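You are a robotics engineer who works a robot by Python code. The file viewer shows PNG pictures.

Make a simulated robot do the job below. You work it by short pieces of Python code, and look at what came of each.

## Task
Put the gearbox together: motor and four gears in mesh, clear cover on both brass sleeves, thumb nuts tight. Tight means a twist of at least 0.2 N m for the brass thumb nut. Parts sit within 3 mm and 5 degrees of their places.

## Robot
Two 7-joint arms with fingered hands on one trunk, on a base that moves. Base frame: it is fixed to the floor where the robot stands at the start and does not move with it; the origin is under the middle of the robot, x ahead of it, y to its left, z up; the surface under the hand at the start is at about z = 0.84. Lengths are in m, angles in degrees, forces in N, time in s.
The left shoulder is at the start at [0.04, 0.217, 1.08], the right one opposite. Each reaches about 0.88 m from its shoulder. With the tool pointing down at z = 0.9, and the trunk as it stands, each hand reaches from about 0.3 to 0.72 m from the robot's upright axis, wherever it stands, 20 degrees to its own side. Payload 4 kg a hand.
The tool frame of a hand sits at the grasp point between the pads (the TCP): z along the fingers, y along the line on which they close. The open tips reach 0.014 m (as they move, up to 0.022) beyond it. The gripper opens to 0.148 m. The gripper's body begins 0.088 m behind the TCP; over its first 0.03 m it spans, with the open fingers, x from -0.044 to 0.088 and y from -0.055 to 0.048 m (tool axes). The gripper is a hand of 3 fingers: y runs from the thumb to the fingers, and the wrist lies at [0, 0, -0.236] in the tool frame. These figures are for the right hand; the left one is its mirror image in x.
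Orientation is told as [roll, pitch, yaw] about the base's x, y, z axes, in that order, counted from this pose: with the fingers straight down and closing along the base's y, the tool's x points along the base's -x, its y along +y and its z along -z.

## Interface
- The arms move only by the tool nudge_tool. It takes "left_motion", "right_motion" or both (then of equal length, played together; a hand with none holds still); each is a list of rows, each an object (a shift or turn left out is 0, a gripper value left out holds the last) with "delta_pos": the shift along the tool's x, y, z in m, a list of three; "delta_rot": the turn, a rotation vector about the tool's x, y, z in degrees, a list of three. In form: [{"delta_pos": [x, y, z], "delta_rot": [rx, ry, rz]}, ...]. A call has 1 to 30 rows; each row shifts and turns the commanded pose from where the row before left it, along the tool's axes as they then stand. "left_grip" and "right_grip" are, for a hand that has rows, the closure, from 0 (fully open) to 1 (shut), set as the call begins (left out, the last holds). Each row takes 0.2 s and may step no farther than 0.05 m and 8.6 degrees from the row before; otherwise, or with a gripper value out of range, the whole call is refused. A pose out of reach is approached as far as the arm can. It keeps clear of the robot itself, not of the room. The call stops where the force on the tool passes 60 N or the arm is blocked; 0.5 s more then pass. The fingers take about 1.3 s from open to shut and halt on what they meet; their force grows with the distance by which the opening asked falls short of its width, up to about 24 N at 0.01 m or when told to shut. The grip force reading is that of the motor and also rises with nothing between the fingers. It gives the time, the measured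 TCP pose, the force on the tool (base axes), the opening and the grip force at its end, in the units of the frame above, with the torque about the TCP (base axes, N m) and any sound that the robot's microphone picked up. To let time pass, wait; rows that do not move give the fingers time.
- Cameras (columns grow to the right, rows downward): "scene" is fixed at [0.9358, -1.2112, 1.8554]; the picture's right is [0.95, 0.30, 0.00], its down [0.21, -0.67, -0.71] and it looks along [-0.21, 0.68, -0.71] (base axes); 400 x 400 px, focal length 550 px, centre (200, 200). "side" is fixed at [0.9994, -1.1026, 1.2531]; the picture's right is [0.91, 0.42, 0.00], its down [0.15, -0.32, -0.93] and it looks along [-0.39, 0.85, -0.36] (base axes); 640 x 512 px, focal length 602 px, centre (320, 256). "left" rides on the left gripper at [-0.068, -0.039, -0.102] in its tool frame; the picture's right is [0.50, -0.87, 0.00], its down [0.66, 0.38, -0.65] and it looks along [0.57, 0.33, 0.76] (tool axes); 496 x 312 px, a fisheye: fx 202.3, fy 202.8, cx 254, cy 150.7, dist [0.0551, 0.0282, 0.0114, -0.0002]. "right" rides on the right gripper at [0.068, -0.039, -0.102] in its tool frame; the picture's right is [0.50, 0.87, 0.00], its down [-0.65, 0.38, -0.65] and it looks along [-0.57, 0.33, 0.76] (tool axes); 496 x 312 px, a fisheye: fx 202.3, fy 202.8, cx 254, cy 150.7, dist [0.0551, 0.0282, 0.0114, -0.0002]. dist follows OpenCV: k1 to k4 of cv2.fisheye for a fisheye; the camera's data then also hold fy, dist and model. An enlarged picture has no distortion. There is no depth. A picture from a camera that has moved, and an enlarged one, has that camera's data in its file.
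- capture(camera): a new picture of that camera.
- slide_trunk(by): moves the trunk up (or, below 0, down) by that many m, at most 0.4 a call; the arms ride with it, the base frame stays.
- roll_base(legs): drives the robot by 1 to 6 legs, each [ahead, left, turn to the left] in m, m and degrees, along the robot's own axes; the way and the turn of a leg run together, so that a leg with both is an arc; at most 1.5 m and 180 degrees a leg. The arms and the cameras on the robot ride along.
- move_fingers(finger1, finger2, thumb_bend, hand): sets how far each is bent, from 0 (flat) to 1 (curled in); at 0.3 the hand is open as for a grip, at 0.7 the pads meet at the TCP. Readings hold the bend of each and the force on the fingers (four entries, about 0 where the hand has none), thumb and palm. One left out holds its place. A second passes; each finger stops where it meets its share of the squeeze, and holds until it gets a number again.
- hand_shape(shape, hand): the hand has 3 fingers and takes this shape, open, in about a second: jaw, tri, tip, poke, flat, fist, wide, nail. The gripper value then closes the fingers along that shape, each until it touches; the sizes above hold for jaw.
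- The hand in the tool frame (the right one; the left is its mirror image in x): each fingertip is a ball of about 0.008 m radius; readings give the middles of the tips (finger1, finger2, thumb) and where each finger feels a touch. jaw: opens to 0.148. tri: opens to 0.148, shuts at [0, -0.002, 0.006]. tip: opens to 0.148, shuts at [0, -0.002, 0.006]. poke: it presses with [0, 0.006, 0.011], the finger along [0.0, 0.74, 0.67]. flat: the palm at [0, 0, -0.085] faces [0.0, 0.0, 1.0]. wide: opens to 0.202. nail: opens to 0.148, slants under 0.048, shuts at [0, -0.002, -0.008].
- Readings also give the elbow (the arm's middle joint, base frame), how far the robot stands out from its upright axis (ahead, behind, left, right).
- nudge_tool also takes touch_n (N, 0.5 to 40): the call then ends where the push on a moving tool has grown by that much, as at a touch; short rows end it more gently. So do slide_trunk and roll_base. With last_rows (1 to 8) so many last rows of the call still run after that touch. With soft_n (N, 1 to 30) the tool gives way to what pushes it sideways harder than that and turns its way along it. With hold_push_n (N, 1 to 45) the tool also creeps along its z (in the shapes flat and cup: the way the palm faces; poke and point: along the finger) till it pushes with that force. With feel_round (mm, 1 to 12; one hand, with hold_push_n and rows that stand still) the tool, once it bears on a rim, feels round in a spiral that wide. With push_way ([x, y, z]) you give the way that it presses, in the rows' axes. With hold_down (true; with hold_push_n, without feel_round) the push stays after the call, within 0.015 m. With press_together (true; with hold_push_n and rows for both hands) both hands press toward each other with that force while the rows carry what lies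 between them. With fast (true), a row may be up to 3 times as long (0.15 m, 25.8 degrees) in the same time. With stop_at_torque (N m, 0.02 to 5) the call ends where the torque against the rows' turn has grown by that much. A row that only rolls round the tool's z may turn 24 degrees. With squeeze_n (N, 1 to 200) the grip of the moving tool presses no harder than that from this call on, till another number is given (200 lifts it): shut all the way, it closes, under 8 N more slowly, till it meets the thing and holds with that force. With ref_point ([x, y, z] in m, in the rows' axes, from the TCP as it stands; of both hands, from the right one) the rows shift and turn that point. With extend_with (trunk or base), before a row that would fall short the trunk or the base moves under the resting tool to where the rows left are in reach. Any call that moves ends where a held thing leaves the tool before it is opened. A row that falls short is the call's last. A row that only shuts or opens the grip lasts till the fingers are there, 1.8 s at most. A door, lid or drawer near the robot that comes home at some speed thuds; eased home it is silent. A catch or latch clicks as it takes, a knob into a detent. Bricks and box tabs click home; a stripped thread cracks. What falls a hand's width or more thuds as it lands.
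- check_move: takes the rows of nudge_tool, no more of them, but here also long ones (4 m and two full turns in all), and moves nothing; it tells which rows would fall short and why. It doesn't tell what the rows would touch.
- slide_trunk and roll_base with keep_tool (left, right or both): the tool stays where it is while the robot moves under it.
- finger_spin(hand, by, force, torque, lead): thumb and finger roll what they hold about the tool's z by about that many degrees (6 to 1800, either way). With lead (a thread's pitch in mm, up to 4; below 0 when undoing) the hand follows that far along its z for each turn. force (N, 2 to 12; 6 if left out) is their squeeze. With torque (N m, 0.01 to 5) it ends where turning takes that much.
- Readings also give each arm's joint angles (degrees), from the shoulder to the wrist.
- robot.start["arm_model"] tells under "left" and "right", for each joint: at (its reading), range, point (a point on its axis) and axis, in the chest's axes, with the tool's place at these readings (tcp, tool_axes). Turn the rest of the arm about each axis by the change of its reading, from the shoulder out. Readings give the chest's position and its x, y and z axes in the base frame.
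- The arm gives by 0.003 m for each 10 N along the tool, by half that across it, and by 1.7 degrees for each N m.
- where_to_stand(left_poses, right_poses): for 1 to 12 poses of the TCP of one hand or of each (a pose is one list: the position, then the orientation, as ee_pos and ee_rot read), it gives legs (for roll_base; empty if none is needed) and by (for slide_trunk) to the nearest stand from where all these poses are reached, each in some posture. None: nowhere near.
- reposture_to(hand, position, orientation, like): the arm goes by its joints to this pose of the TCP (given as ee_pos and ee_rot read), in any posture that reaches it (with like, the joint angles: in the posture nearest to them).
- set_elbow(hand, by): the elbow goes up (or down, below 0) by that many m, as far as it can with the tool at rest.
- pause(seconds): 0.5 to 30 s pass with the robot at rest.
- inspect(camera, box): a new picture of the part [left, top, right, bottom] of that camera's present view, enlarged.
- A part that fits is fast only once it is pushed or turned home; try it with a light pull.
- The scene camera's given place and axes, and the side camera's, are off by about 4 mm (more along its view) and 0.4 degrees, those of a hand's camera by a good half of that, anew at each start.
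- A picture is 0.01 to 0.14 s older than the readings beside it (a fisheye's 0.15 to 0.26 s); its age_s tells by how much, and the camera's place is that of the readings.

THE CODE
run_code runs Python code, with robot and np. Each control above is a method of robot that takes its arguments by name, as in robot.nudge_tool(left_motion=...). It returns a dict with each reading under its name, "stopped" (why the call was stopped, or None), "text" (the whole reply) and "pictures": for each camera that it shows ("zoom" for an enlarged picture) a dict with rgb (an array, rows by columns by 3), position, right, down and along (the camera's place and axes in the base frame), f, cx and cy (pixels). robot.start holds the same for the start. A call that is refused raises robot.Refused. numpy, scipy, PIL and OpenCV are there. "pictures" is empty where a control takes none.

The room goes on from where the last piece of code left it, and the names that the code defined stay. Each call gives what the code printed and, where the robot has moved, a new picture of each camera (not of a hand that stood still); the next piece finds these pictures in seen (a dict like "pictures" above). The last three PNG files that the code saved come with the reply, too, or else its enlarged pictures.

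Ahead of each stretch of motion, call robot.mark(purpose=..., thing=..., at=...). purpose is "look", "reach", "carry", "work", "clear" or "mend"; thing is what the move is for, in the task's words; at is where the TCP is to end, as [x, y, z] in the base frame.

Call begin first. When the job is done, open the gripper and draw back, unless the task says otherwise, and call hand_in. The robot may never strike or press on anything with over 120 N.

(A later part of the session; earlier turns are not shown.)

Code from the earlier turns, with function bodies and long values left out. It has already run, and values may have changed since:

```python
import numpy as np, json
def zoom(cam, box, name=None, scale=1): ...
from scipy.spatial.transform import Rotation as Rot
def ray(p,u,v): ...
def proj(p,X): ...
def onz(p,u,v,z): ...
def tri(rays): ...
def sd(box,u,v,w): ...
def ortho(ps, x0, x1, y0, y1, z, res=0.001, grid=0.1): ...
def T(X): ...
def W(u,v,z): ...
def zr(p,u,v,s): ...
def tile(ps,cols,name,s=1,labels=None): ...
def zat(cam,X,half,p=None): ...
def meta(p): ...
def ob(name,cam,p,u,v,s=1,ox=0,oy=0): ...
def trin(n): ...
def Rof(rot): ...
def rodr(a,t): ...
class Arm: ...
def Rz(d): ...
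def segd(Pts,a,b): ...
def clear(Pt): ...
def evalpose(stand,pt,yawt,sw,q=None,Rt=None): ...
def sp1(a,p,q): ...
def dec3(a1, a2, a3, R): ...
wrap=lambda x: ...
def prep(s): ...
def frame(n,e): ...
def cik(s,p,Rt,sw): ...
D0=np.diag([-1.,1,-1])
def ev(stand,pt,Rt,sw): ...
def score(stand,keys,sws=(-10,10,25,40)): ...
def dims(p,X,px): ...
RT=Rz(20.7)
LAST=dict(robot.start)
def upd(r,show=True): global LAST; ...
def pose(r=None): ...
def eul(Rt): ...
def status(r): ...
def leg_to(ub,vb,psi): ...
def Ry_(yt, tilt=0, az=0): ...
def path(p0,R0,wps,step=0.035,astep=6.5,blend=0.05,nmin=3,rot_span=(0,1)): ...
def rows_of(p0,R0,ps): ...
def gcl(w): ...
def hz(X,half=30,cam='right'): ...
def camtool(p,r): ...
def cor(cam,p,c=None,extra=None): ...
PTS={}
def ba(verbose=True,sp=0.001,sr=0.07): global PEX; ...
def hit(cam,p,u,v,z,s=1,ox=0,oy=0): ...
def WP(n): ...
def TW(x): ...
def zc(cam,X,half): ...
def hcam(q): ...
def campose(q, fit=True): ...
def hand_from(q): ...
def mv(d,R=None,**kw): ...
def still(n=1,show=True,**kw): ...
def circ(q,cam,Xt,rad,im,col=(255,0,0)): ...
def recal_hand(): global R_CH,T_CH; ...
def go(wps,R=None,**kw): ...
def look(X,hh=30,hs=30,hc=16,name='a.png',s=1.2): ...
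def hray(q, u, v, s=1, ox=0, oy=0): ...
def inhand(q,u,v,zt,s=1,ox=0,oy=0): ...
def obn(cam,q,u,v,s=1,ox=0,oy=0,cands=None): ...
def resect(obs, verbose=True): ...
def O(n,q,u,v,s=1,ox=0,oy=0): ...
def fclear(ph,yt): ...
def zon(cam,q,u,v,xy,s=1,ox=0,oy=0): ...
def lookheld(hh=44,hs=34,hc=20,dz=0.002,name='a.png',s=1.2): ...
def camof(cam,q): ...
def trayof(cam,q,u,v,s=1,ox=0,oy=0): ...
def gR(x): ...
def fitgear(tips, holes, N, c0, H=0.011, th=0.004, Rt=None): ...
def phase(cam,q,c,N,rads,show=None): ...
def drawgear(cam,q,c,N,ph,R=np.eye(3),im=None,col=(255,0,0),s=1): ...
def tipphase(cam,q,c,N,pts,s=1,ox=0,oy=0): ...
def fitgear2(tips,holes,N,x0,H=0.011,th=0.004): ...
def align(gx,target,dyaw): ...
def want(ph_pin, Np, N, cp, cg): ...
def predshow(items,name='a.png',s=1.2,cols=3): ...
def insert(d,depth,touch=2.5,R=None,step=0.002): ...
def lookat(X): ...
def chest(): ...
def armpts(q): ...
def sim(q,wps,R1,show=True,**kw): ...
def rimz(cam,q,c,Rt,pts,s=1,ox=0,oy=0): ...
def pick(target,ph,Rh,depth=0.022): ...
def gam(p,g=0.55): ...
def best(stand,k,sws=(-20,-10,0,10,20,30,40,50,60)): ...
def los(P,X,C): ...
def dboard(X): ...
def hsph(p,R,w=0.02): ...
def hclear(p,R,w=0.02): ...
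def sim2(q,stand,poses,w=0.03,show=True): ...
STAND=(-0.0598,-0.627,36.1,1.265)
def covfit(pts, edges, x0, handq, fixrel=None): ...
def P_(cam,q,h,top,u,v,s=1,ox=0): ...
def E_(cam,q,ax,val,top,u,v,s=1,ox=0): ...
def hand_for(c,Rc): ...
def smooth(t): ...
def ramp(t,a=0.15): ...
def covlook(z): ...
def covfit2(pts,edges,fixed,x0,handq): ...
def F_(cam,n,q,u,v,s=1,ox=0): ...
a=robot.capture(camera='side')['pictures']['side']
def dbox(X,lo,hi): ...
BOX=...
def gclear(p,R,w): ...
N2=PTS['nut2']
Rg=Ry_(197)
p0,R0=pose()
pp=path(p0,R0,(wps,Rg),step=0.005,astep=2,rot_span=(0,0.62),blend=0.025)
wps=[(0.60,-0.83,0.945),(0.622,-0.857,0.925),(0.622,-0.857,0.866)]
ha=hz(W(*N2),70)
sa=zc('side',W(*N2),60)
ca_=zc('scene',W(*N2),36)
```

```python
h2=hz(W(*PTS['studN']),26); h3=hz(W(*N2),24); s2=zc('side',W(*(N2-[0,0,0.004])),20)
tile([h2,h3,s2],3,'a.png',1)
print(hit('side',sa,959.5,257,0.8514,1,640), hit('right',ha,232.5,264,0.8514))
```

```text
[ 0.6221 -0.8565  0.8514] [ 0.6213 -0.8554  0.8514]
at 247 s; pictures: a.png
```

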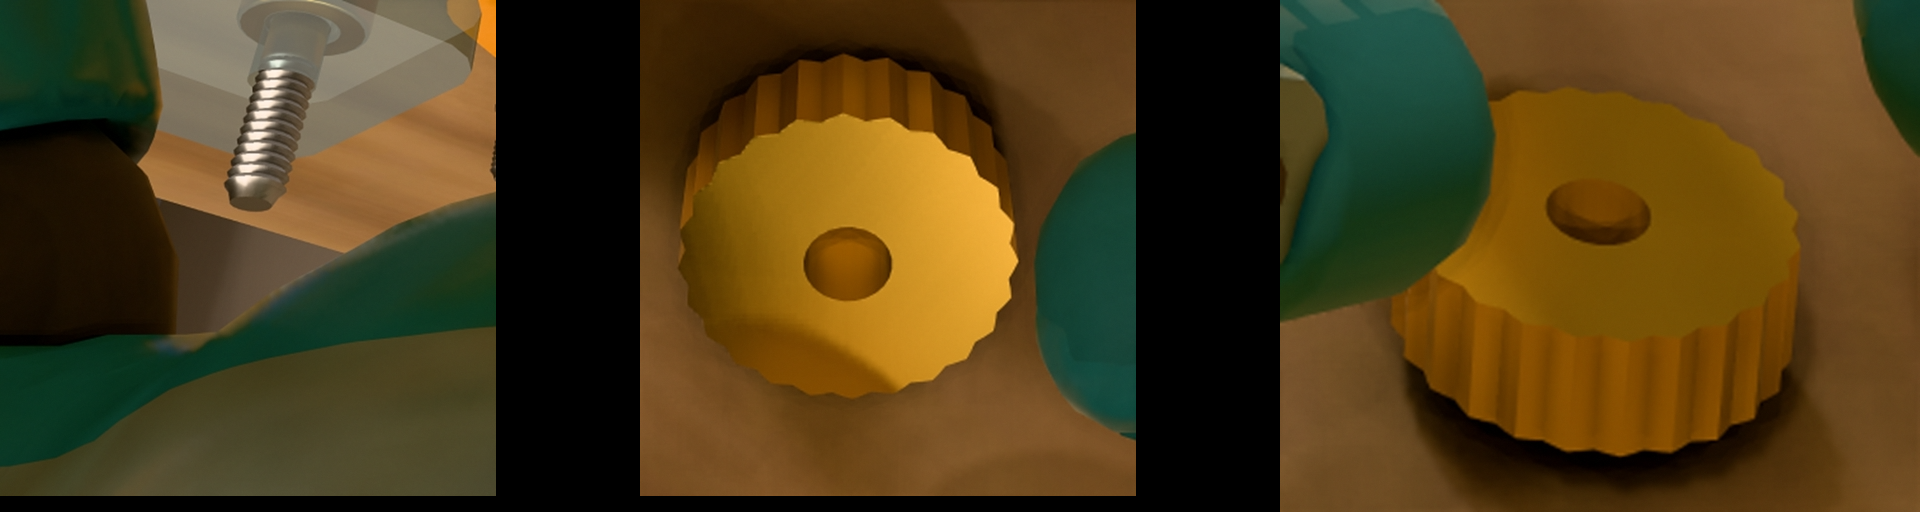

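```python
ph,Rh=resect([O('nut2',h3,848,264,1,640),O('studN',h2,251,203)])
print(ph,pose()[0],'dia',np.linalg.norm(hit('right',h3,679,266,0.8514,1,640)-hit('right',h3,1018,261,0.8514,1,640)),'bore',np.linalg.norm(hit('right',h3,803.5,264,0.8514,1,640)-hit('right',h3,892.5,264,0.8514,1,640)))
E0=hit('side',s2,1623,340,0.8514,1,1280); print('knurl bottom',zon('side',s2,1619,456,E0,1,1280))
pick(N2,ph,Rh,depth=ph[2]-0.8410)
ha,sa,ca_=look(N2,50,44,26,s=1)
```

```text
pose fix [ 1.28 -0.53  0.9 ] [-0.01 -0.01  0.01] res mm [0.03 0.02]
[ 0.6202 -0.8566  0.8672] [ 0.6203 -0.8576  0.8664] dia 0.026005830315612335 bore 0.006827515978297873
knurl bottom [ 0.6227 -0.8696  0.8423]
to part [  1.9   0.  -24.8]
t 249.4 stopped None | p [ 0.6239 -0.8569  0.8403] rpy [   0.3   -0.1 -163.1] w 0.0337 grip 0.1
  F [-0.3  1.3  0.8] M [ 0.02  0.02 -0.02] q [  77.1   71.6 -111.3   72.  -101.5   66.5  -89.4] sw 28 elbow [ 0.409 -0.968  1.228] clr [0.193 0.286] chest z 1.2691
  tips [[0.0206, 0.0118, -0.0077], [-0.0212, 0.0129, -0.0081], [-0.0003, -0.0251, -0.0084]] ff [0.0, 0.0, 0.0, 0.0, 0.0, 0.1] bend [0.66, 0.66, 0.54]
  extra {"right joints allow a turn about the tool's z of": [260.0, -80.0]}
  err mm [1.68 0.63 0.1 ] deg [0. 0. 0.]
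at 249 s; pictures: scene, right, side, a.png
```

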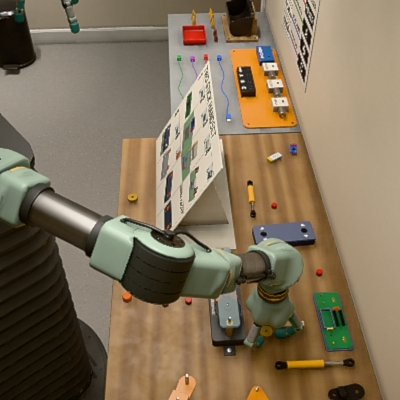

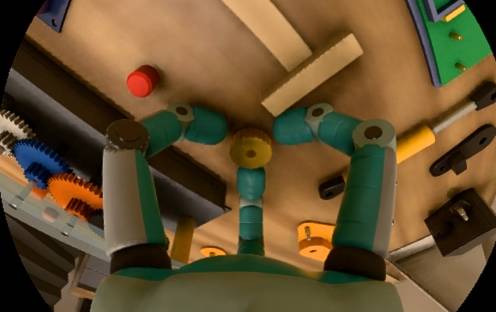

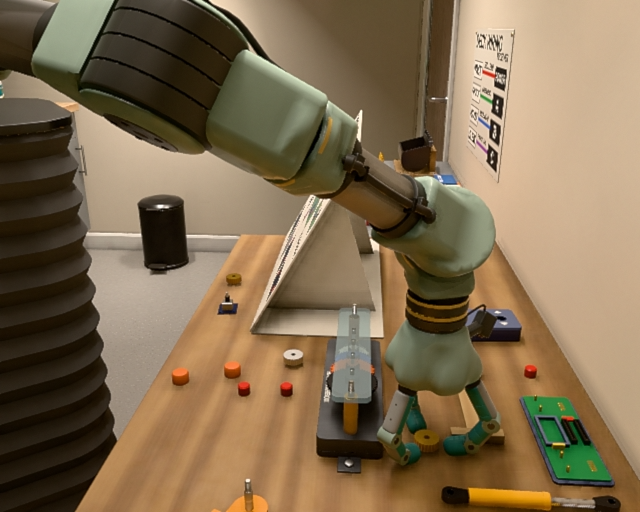

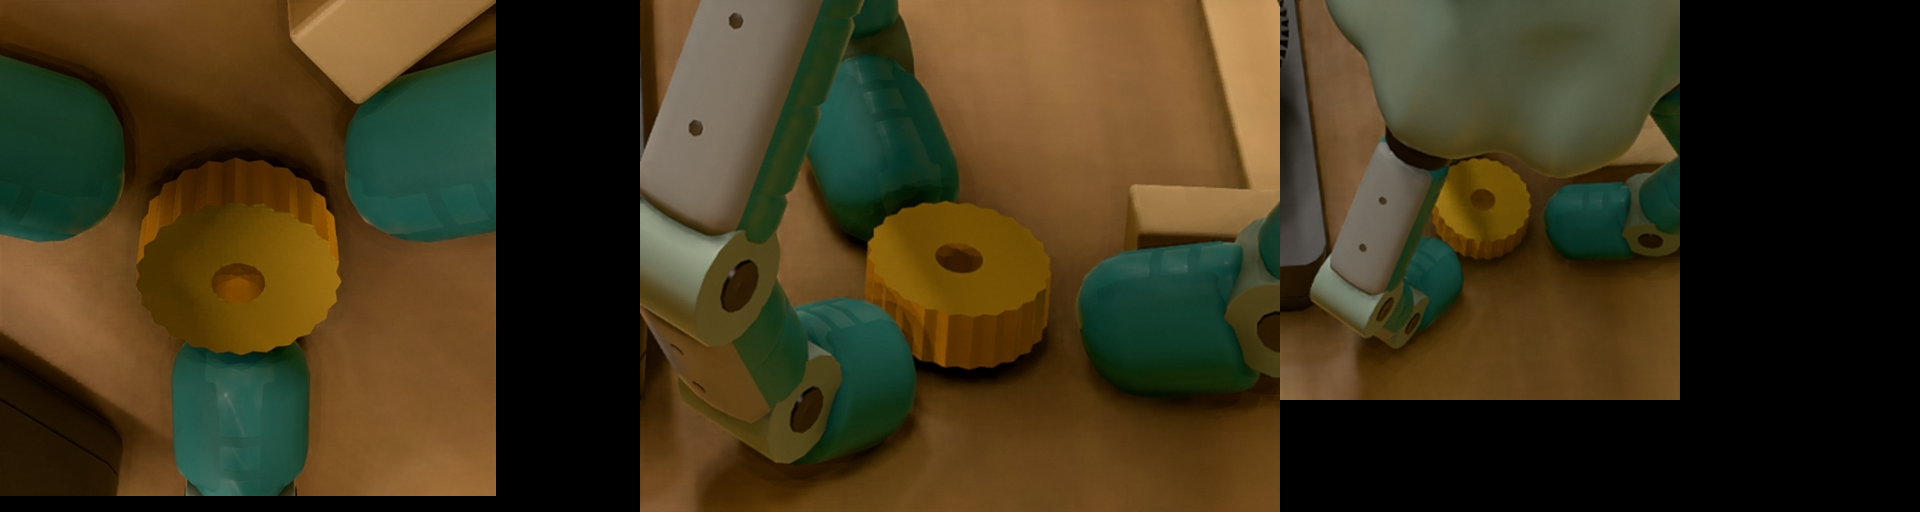

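```python
still(1,right_grip=1.0,squeeze_n=7)
robot.mark(purpose='carry',thing='brass thumb nut',at=W(0.542,-0.8652,0.922).tolist())
if 0.019<LAST['right_width']<0.028 and LAST['right_finger_force']>4:
    mv([0,0,0.016],step=0.008)
ha,sa,ca_=lookheld(44,40,24,dz=0.008,s=1)
```

```text
t 250.6 stopped None | p [ 0.6238 -0.8572  0.8402] rpy [   0.3   -0.1 -163.1] w 0.0234 grip 7.6
  F [0.7 0.2 0.1] M [-0.01  0.01  0.  ] q [  77.1   71.7 -111.4   72.1 -101.5   66.5  -89.4] sw 28 elbow [ 0.409 -0.968  1.228] clr [0.193 0.287] chest z 1.2691
  tips [[0.0159, 0.0093, -0.0092], [-0.0162, 0.0091, -0.0088], [0.0001, -0.0186, -0.009]] ff [5.3, 5.5, 0.0, 0.0, 4.5, 0.0] bend [0.7, 0.7, 0.57]
  extra {'left_mean force': [-0.09, -0.08, 0.07], 'right_mean force': [-0.1, -0.14, 0.12], 'right_touch': [[0.0113, 0.0048, -0.0087], [-0.0109, 0.0063, -0.0087], [0.0004, -0.0137, -0.0087]], "right joints allow a turn about the tool's z of": [260.0, -80.0]}
t 252.1 stopped None | p [ 0.6224 -0.8574  0.8546] rpy [   0.3   -0.1 -163.1] w 0.023 grip 7.3
  F [ 0.1 -0.  -0.9] M [-0.01 -0.04  0.01] q [  79.5   72.9 -111.3   73.7 -103.2   69.3  -89.7] sw 26 elbow [ 0.405 -0.975  1.233] clr [0.192 0.288] chest z 1.2691
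  tips [[0.0159, 0.0093, -0.0092], [-0.0162, 0.0091, -0.0088], [0.001, -0.0194, -0.009]] ff [5.3, 5.4, 0.0, 0.0, 4.4, 0.0] bend [0.7, 0.7, 0.57]
  extra {'right_touch': [[0.0114, 0.0042, -0.0091], [-0.0104, 0.0055, -0.0095], [-0.0009, -0.0145, -0.009]], "right joints allow a turn about the tool's z of": [260.0, -80.0]}
  err mm [-1.33 -0.14 -1.6 ] deg [0. 0. 0.]
at 252 s; pictures: scene, right, side, a.png
```

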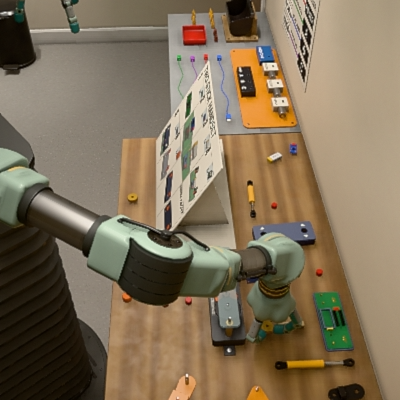

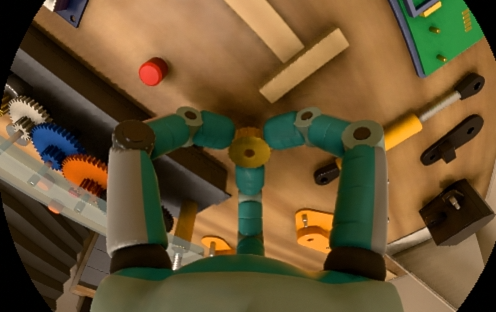

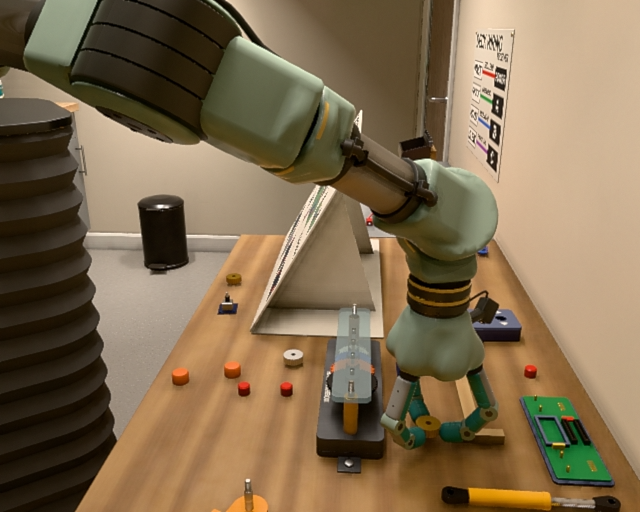

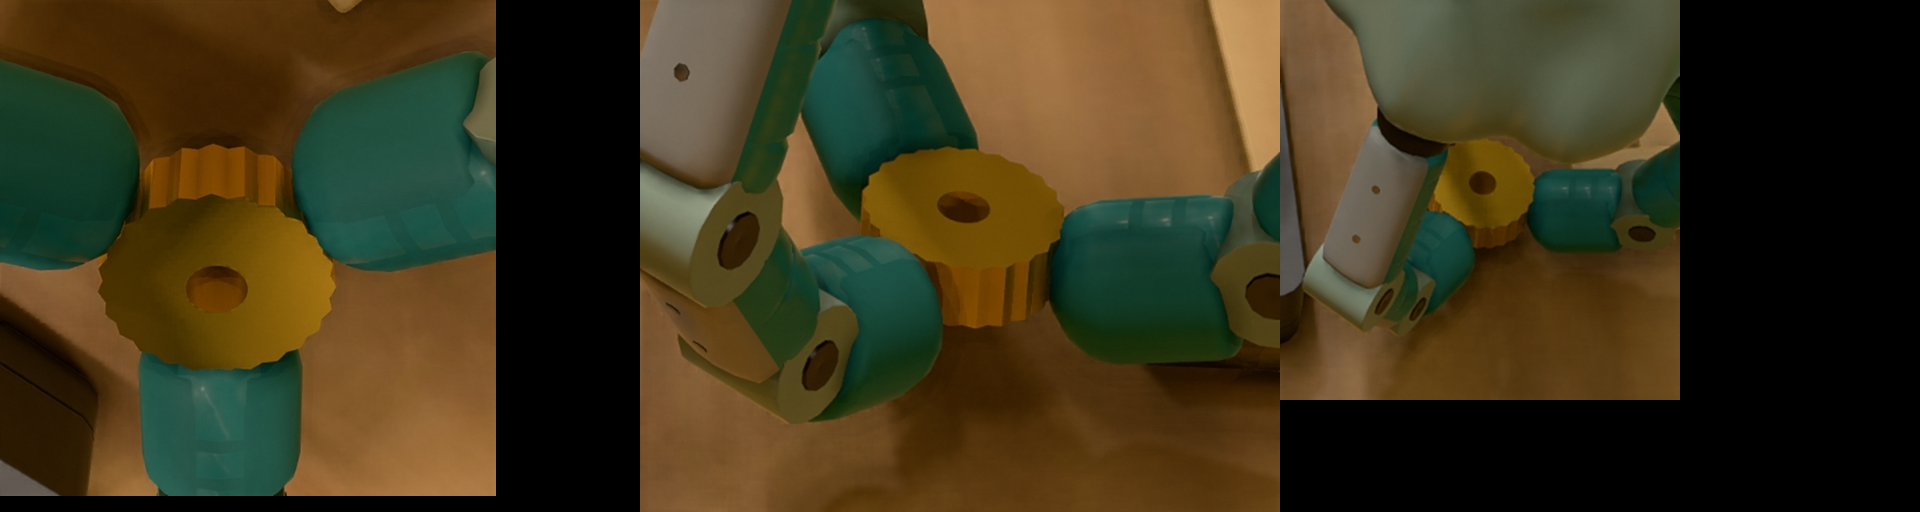

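```python
ph,Rh=hand_from(ha); p0,R0=pose()
X,e=tri([trayof('right',ha,217,289),trayof('side',sa,963.5,207,1,640)]); NT=Rh.T@(X-ph); print('nut top in hand',np.round(NT*1000,2),np.round(np.array(e)*1000,2))
wps=[(0.622,-0.857,0.938),(0.542,-0.866,0.94),(0.542,-0.866,0.9275)]
pp=path(p0,R0,(wps,Rg),step=0.004,blend=0.018); print(min(gclear(p,R,0.024) for p,R in pp))
go(wps,Rg,step=0.018,blend=0.018,still=1)
X=PTS['studN']+[0,0,0.004]
ha=hz(W(*X),50); sa=zc('side',W(*X),34); ca_=zc('scene',W(*X),20)
tile([ha,sa,ca_],3,'a.png',1)
```

```text
nut top in hand [ -0.19  -0.21 -11.81] [0.35 0.35]
(np.float64(0.01020322177228545), 0)
t 255.2 stopped None | p [ 0.5418 -0.8658  0.9294] rpy [  -0.2    0.1 -163.3] w 0.023 grip 7.2
  F [-0.9  0.   0.3] M [-0.02  0.01  0.  ] q [  90.    88.8 -109.4  101.6 -118.3   83.7  -81.1] sw 14 elbow [ 0.345 -1.05   1.262] clr [0.2   0.356] chest z 1.2691
  tips [[0.0159, 0.0093, -0.0092], [-0.0162, 0.0091, -0.0088], [0.001, -0.0194, -0.009]] ff [5.4, 5.5, 0.0, 0.0, 4.6, 0.0] bend [0.7, 0.7, 0.57]
  extra {'right_touch': [[0.0108, 0.0048, -0.009], [-0.0111, 0.0063, -0.0082], [-0.0004, -0.0137, -0.0089]], "right joints allow a turn about the tool's z of": [250.0, -90.0]}
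  err mm [-0.17  0.18  1.9 ] deg [ 0.22 -0.04 -0.3 ]
at 255 s; pictures: scene, right, side, a.png
```

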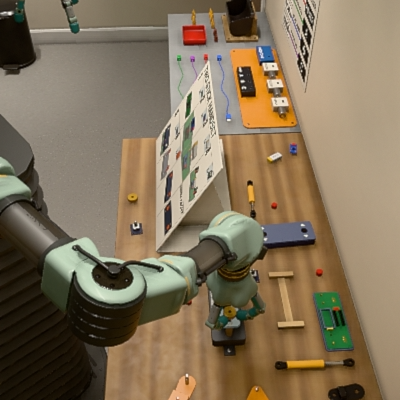

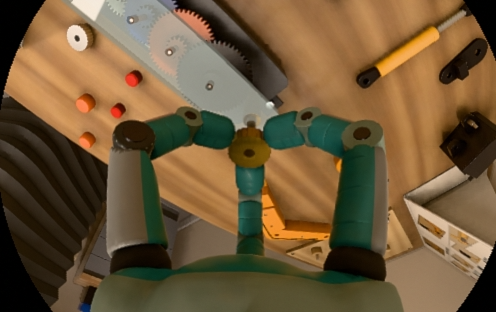

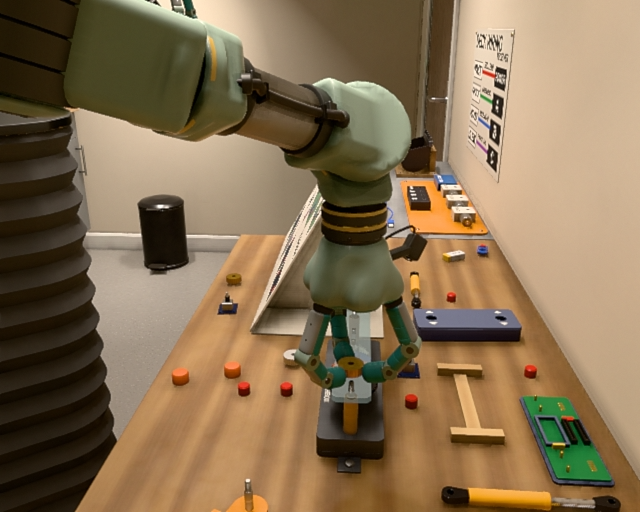

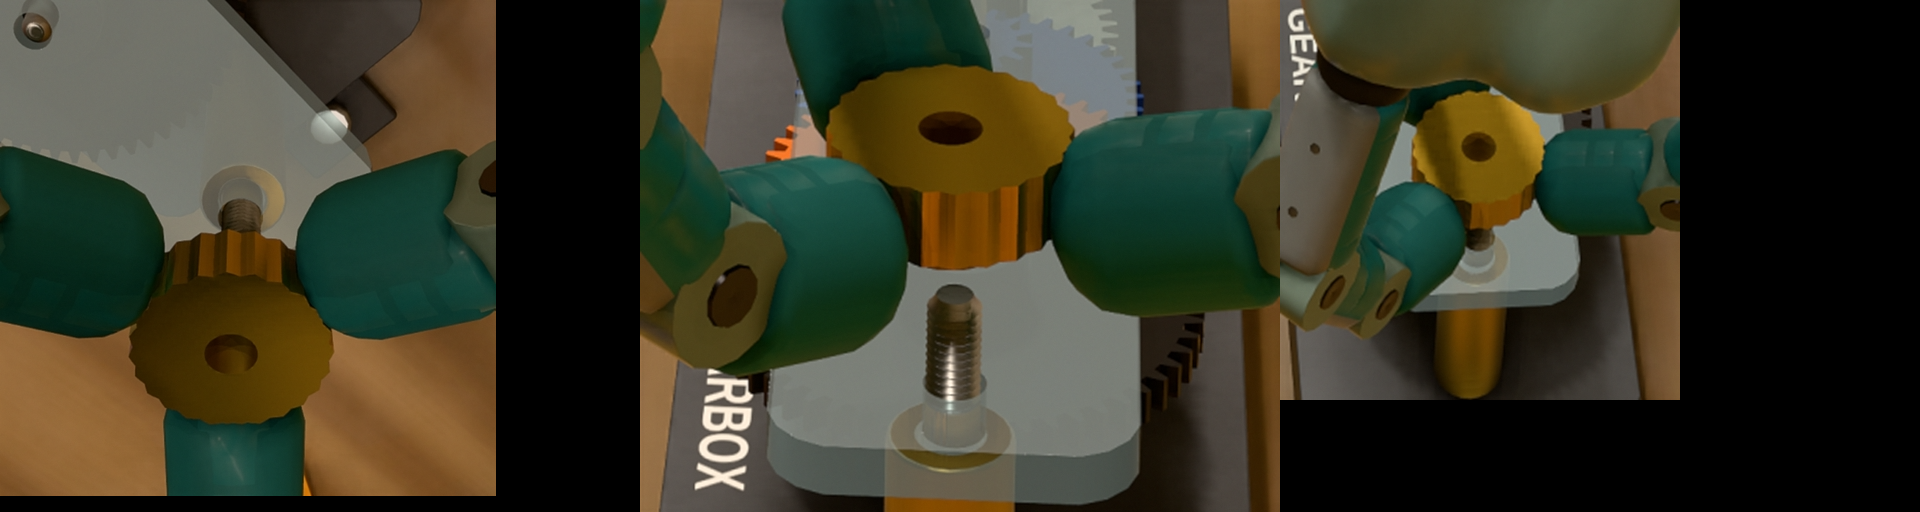

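```python
ph,Rh=resect([O('s4',ha,35.5,32),O((0.542,-0.8652,0.910),ha,241.5,215)])
X,e=tri([trayof('right',ha,231.5,354),trayof('side',sa,950.5,128.5,1,640),trayof('scene',ca_,1478.5,146.5,1,1280)]); print(X,np.round(np.array(e)*1000,2),'in hand',np.round(Rh.T@(X-ph)*1000,2))
X2,e=tri([trayof('right',ha,231.5,354),trayof('side',sa,950.5,128.5,1,640)]); print(X2,np.round(np.array(e)*1000,2))
print('stud by side',zon('side',sa,954,295,PTS['studN'],1,640),'to stud',np.round((PTS['studN']-X)*1000,2),np.round((PTS['studN']-X2)*1000,2))
```

```text
pose fix [ 1.61  2.11 -0.15] [ 0.02 -0.01 -0.02] res mm [0.11 0.07]
[ 0.5411 -0.8646  0.9419] [0.1  0.16 0.17] in hand [ -0.94  -0.23 -11.24]
[ 0.5411 -0.8648  0.9418] [0.05 0.05]
stud by side [ 0.5418 -0.8652  0.9218] to stud [  0.83  -0.56 -20.13] [  0.89  -0.42 -20.04]
at 255 s; pictures: none, as the robot has not moved
```

```python
insert([0.00075,-0.0005],0.013,touch=2.5,R=Rg,step=0.0012)
X=PTS['studN']+[0,0,0.002]
ha=hz(W(*X),44); sa=zc('side',W(*X),30); ca_=zc('scene',W(*X),18)
tile([ha,sa,ca_],3,'a.png',1); print(LAST['text'][-600:])
```

```text
t 257.9 stopped stopped in row 11 (right hand): the force on the tool changed by as much as was asked; the commanded pose now lies on the row's line, as far along as the tool got | p [ 0.5428 -0.8667  0.9203] rpy [   0.1   -0.1 -162.7] w 0.0228 grip 7.1
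  F [-0.6 -0.8 -0.9] M [0.   0.01 0.  ] q [  88.7   88.1 -109.8  100.8 -117.9   82.   -80.7] sw 16 elbow [ 0.349 -1.045  1.264] clr [0.197 0.354] chest z 1.2691
  tips [[0.0159, 0.0079, -0.0088], [-0.0162, 0.0091, -0.0088], [0.001, -0.0194, -0.009]] ff [5.7, 5.2, 0.1, 0.0, 5.0, 0.0] bend [0.7, 0.7, 0.57]
  extra {'right_touch': [[0.0112, 0.0048, -0.0093], [-0.0108, 0.0066, -0.0095], [0.0, -0.0143, -0.0093]], "right joints allow a turn about the tool's z of": [250.0, -90.0], 'stopped in row 11 (right hand)': "the force on the tool changed by as much as was asked; the commanded pose now lies on the row's line, as far along as the tool got"}
  went [ 0.9 -0.9 -9.1]
93]]
right_joint angles: [88.7, 88.1, -109.8, 100.8, -117.9, 82.0, -80.7]
right_elbow: [0.6957, -0.8538, 1.2641]
right joints allow a turn about the tool's z of: [250.0, -90.0]
trunk travel left (down, up): [-0.44, 0.066]
robot x, y, heading: [0.1657, -0.6076, 56.8]
stands out: [0.518, 0.276, 0.469, 0.648]
chest position: [0.1684, -0.6029, 1.2691]
chest axes: [[0.5441, 0.839, -0.0035], [-0.839, 0.5441, 0.0014], [0.0031, 0.0021, 1.0]]
stopped in row 11 (right hand): the force on the tool changed by as much as was asked; the commanded pose now lies on the row's line, as far along as the tool got
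at 258 s; pictures: scene, right, side, a.png
```

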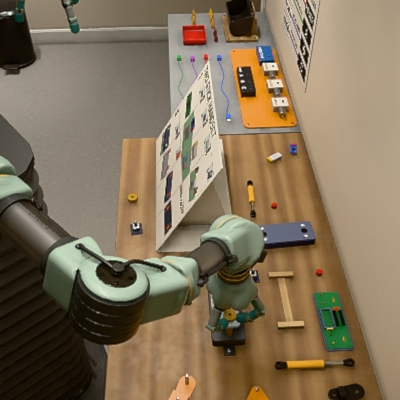

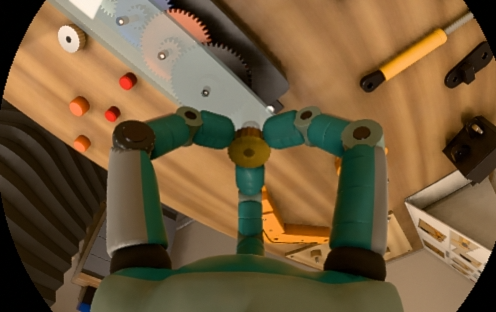

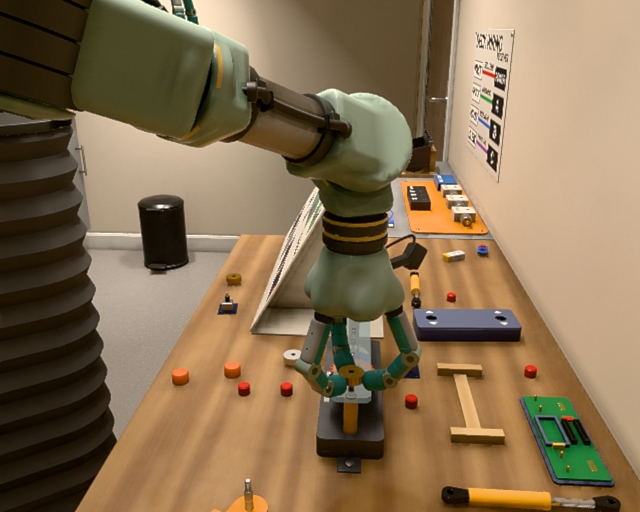

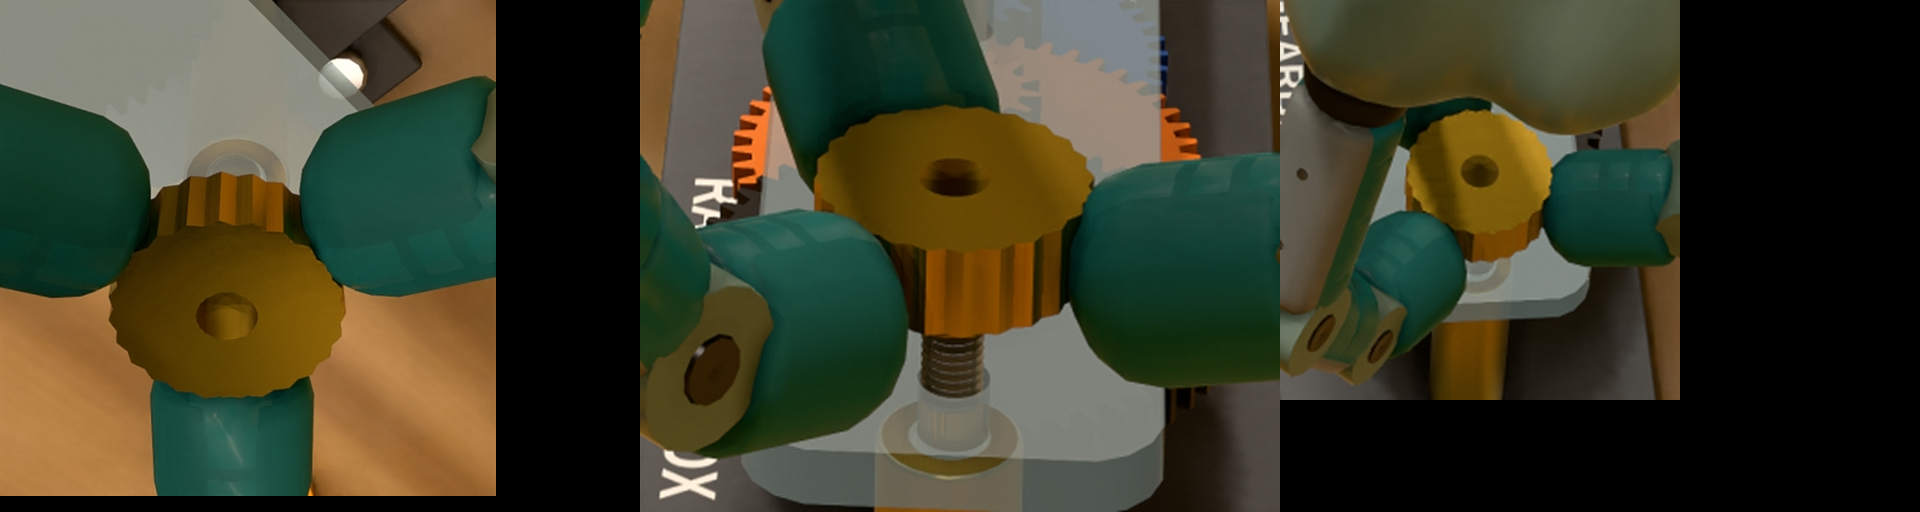

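```python
X,e=tri([trayof('side',sa,955,177,1,640),trayof('scene',ca_,1479,171,1,1280)]); print(X,np.round(np.array(e)*1000,2))
print(zon('side',sa,955,177,PTS['studN'],1,640))
h2=hz(W(*PTS['s3']),50); tile([h2],1,'a.png',1.5)
print([ (n,np.round(np.array(proj(cor('right',h2),WP(n)))*1.5)) for n in ('s2','s3','s4')])
```

```text
[ 0.5417 -0.8645  0.9324] [0.03 0.03]
[ 0.5417 -0.8652  0.9328]
[('s2', array([107., 169.])), ('s3', array([430., 455.])), ('s4', array([689., 685.]))]
at 258 s; pictures: a.png
```

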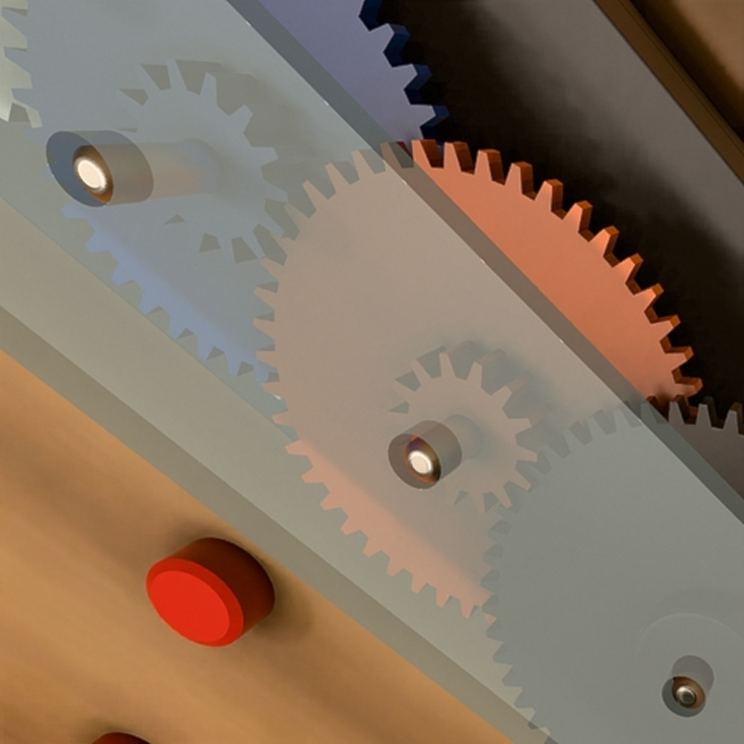

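```python
robot.mark(purpose='work',thing='brass thumb nut',at=W(0.542,-0.8652,0.910).tolist())
ang=[5,10]+[15]*12+[10,5]; print(sum(ang))
rows=[{'delta_rot':[0,0,a]} for a in ang]
r=upd(robot.nudge_tool(right_motion=rows,hold_push_n=2.5,stop_at_torque=0.15)); print(r['text'][-300:])
X=PTS['studN']+[0,0,0.002]
ha=hz(W(*X),44); sa=zc('side',W(*X),30); ca_=zc('scene',W(*X),18)
tile([ha,sa,ca_],3,'a.png',1)
```

```text
210
t 261.8 stopped None | p [ 0.5413 -0.8657  0.9157] rpy [  0.2   0.  -12.9] w 0.0224 grip 7.1
  F [-0.8  2.   0.9] M [0.   0.   0.01] q [  73.9   87.9  -95.5  100.4 -118.    81.3  129.4] sw 16 elbow [ 0.349 -1.046  1.255] clr [0.197 0.354] chest z 1.2706
  tips [[0.0152, 0.0086, -0.0083], [-0.0166, 0.0073, -0.0086], [-0.0002, -0.0191, -0.0087]] ff [6.5, 5.9, 0.1, 0.1, 5.0, 0.1] bend [0.7, 0.7, 0.57]
  extra {'right_touch': [[0.0109, 0.0058, -0.0087], [-0.0125, 0.005, -0.0086], [-0.0003, -0.0134, -0.0084]], "right joints allow a turn about the tool's z of": [40.0, -300.0]}
rn about the tool's z of: [40.0, -300.0]
trunk travel left (down, up): [-0.44, 0.066]
robot x, y, heading: [0.1657, -0.6076, 56.8]
stands out: [0.518, 0.276, 0.47, 0.647]
chest position: [0.1679, -0.6032, 1.2706]
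chest axes: [[0.544, 0.8391, -0.0034], [-0.8391, 0.544, 0.0007], [0.0025, 0.0025, 1.0]]
at 262 s; pictures: scene, right, side, a.png
```

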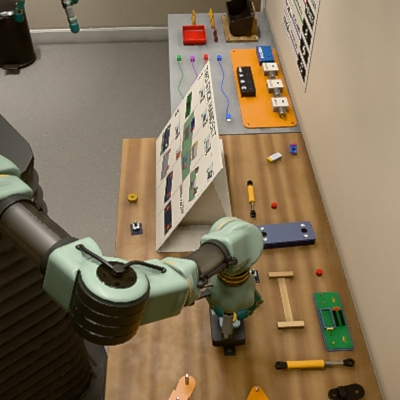

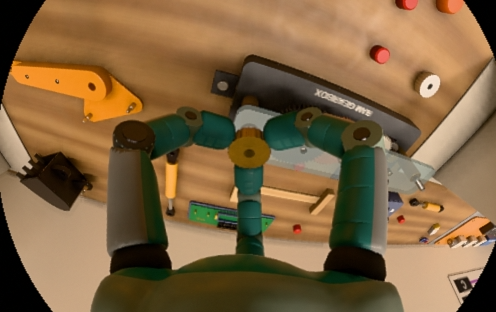

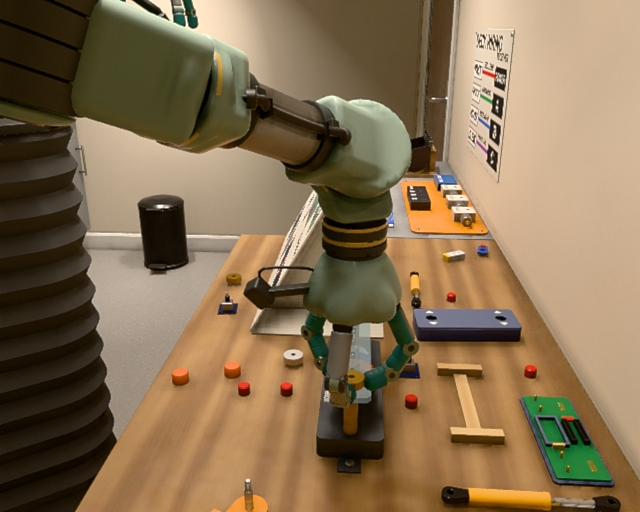

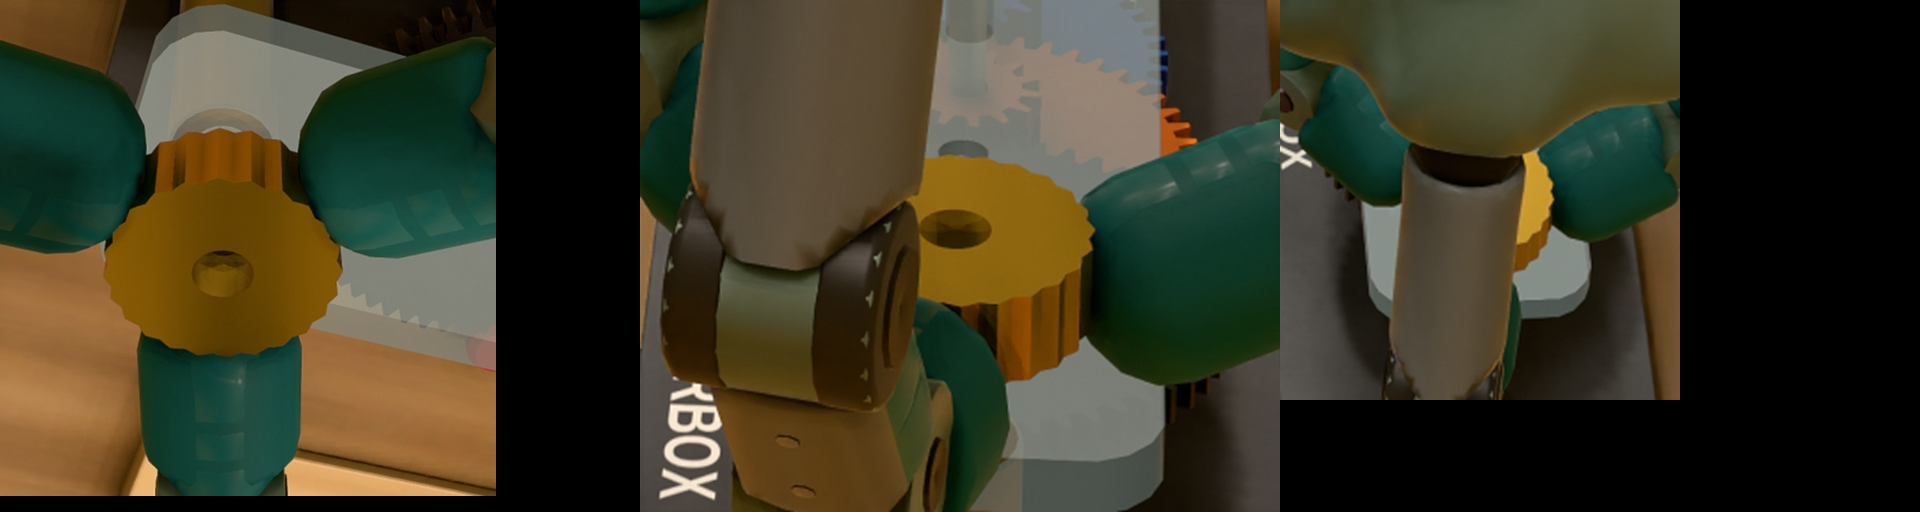

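```python
z0=zon('side',sa,956,229,PTS['studN'],1,640); print(z0)
r=upd(robot.finger_spin(hand='right',by=360,lead=1.0,force=6,torque=0.3)); t=r['text']; print(t[t.find('chest axes'):])
X=PTS['studN']+[0,0,0.002]
ha=hz(W(*X),44); sa=zc('side',W(*X),30); ca_=zc('scene',W(*X),18)
tile([ha,sa,ca_],3,'a.png',1)
```

```text
[ 0.5419 -0.8652  0.9272]
t 289.1 stopped None | p [ 0.5422 -0.8663  0.9128] rpy [  0.3   0.2 -12.9] w 0.0314 grip 0.1
  F [1.1 0.  0.5] M [-0.01  0.    0.  ] q [  46.9   87.6  -67.6  100.1 -118.9   82.6  128.5] sw 14 elbow [ 0.347 -1.046  1.249] clr [0.196 0.355] chest z 1.269
  tips [[0.0205, 0.0125, -0.0084], [-0.0212, 0.0124, -0.0084], [0.0002, -0.0245, -0.0077]] ff [0.0, 0.1, 0.1, 0.1, 0.0, 0.0] bend [0.66, 0.66, 0.55]
  extra {'left_mean force': [0.03, -0.15, 0.16], 'right_mean force': [-0.39, -0.11, 0.0], 'fingers rolled': 360.0, 'strokes': 3}
chest axes: [[0.5441, 0.839, -0.0034], [-0.839, 0.5441, 0.0014], [0.0031, 0.0021, 1.0]]
fingers rolled: 360.0
strokes: 3
at 289 s; pictures: scene, right, side, a.png
```

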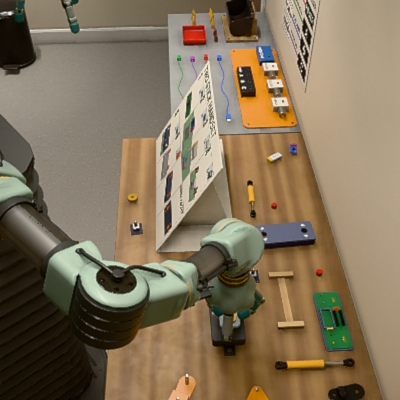

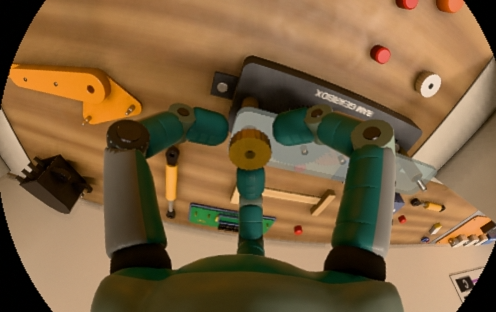

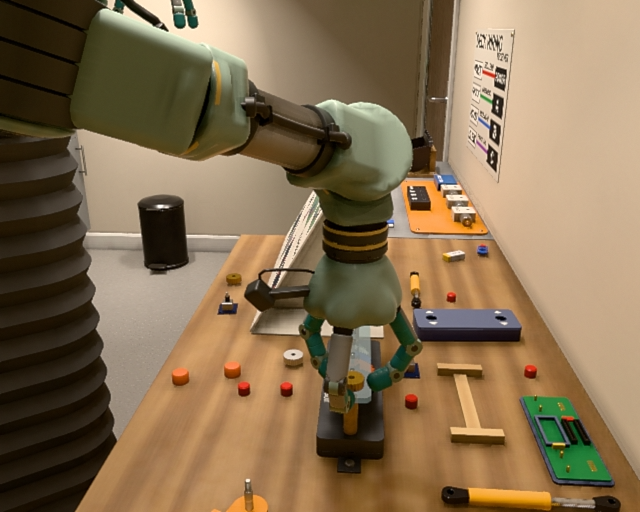

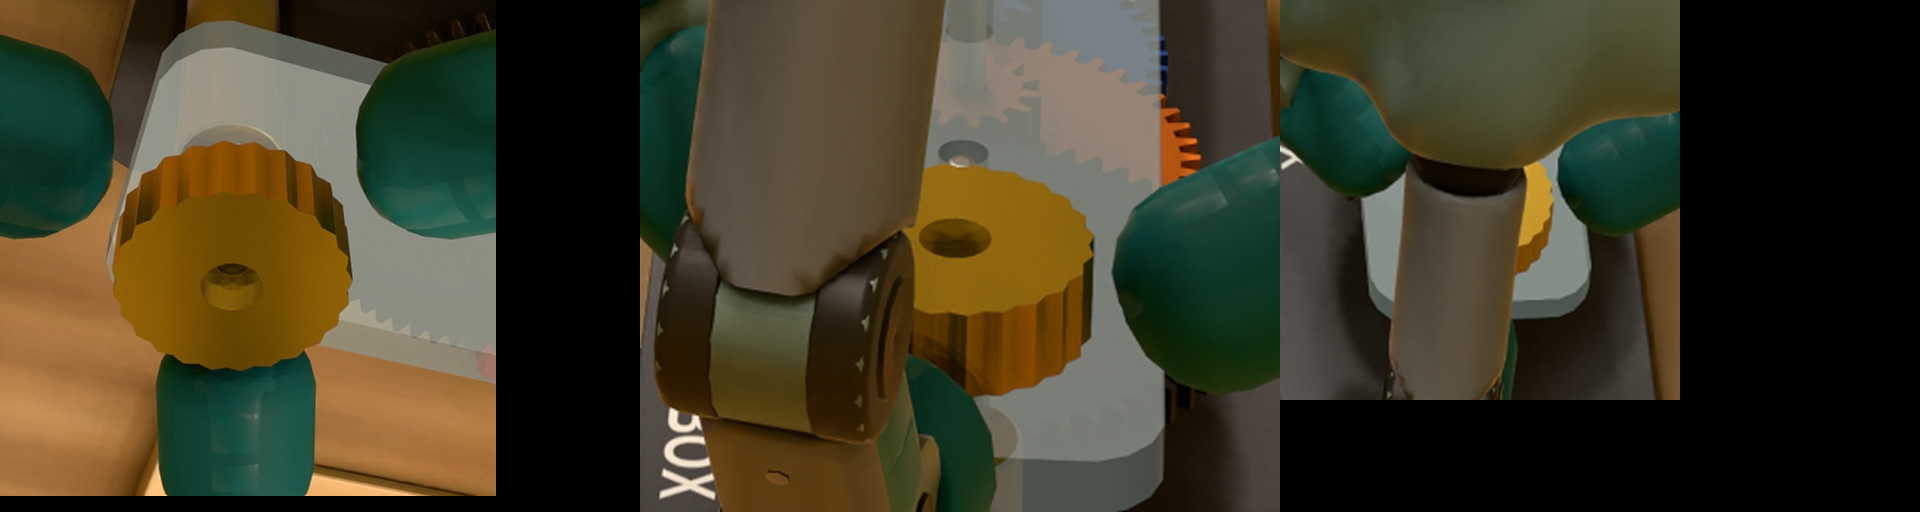

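```python
def rolls(total,mx=24):
    s=np.sign(total); a=abs(total); n=int(np.ceil(a/mx))+1
    w=np.ones(n); w[0]=w[-1]=0.5; w=w/w.sum()*a
    return [{'delta_rot':[0,0,float(s*x)]} for x in w]
Z0=[{'delta_pos':[0,0,0]}]
def brief(r,tag):
    global LAST; LAST=r; p,R=pose(r); e=Rot.from_matrix(R@D0).as_euler('xyz',degrees=True)
    F=RT.T@np.array(r['right_contact_force']); M=RT.T@np.array(r['right_moment'])
    print(tag,'t',r['clock'],'stop',(r['stopped'] or '')[:70],'p',np.round(p,4),np.round(e,1),'w',r['right_width'],'F',np.round(F,1),'M',np.round(M,2),'q',np.round(r['right_joint angles']),'ff',r['right_finger forces'], [ (k,r[k]) for k in r if 'sound' in k or 'heard' in k])
    return r
def back(deg,d=None,first=True):
    rows=(Z0 if first else [])+([{'delta_pos':(pose()[1].T@np.array(d)).tolist()}] if d is not None else [])+rolls(-deg)
    return brief(robot.nudge_tool(right_motion=rows,right_grip=gcl(0.030)),'back')
def fwd(deg,sq=7,tq=0.13):
    return brief(robot.nudge_tool(right_motion=Z0+rolls(deg),right_grip=1.0,squeeze_n=sq,stop_at_torque=tq),'fwd ')
brief(robot.nudge_tool(right_motion=rolls(-280)),'back')
fwd(305)
X=PTS['studN']+[0,0,0.002]
ha=hz(W(*X),44); sa=zc('side',W(*X),30); ca_=zc('scene',W(*X),18)
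tile([ha,sa,ca_],3,'a.png',1)
```

```text
back t 292.4 stop  p [ 0.5438 -0.8651  0.9135] [ -0.3  -0.1 -93.1] w 0.0313 F [0.1 0.3 0.1] M [ 0.01 -0.01 -0.01] q [  46.   87.  -66.  100. -120.   84. -152.] ff [0.1, 0.0, 0.1, 0.1, 0.0, 0.0] []
fwd  t 296.7 stop  p [ 0.5429 -0.8647  0.9134] [  0.    0.5 -38.1] w 0.0226 F [-1.4 -0.4 -0.2] M [-0.    0.02  0.03] q [  33.   87.  -53.  100. -120.   84.  153.] ff [4.7, 4.7, 0.1, 0.1, 4.9, 0.0] []
at 297 s; pictures: scene, right, side, a.png
```

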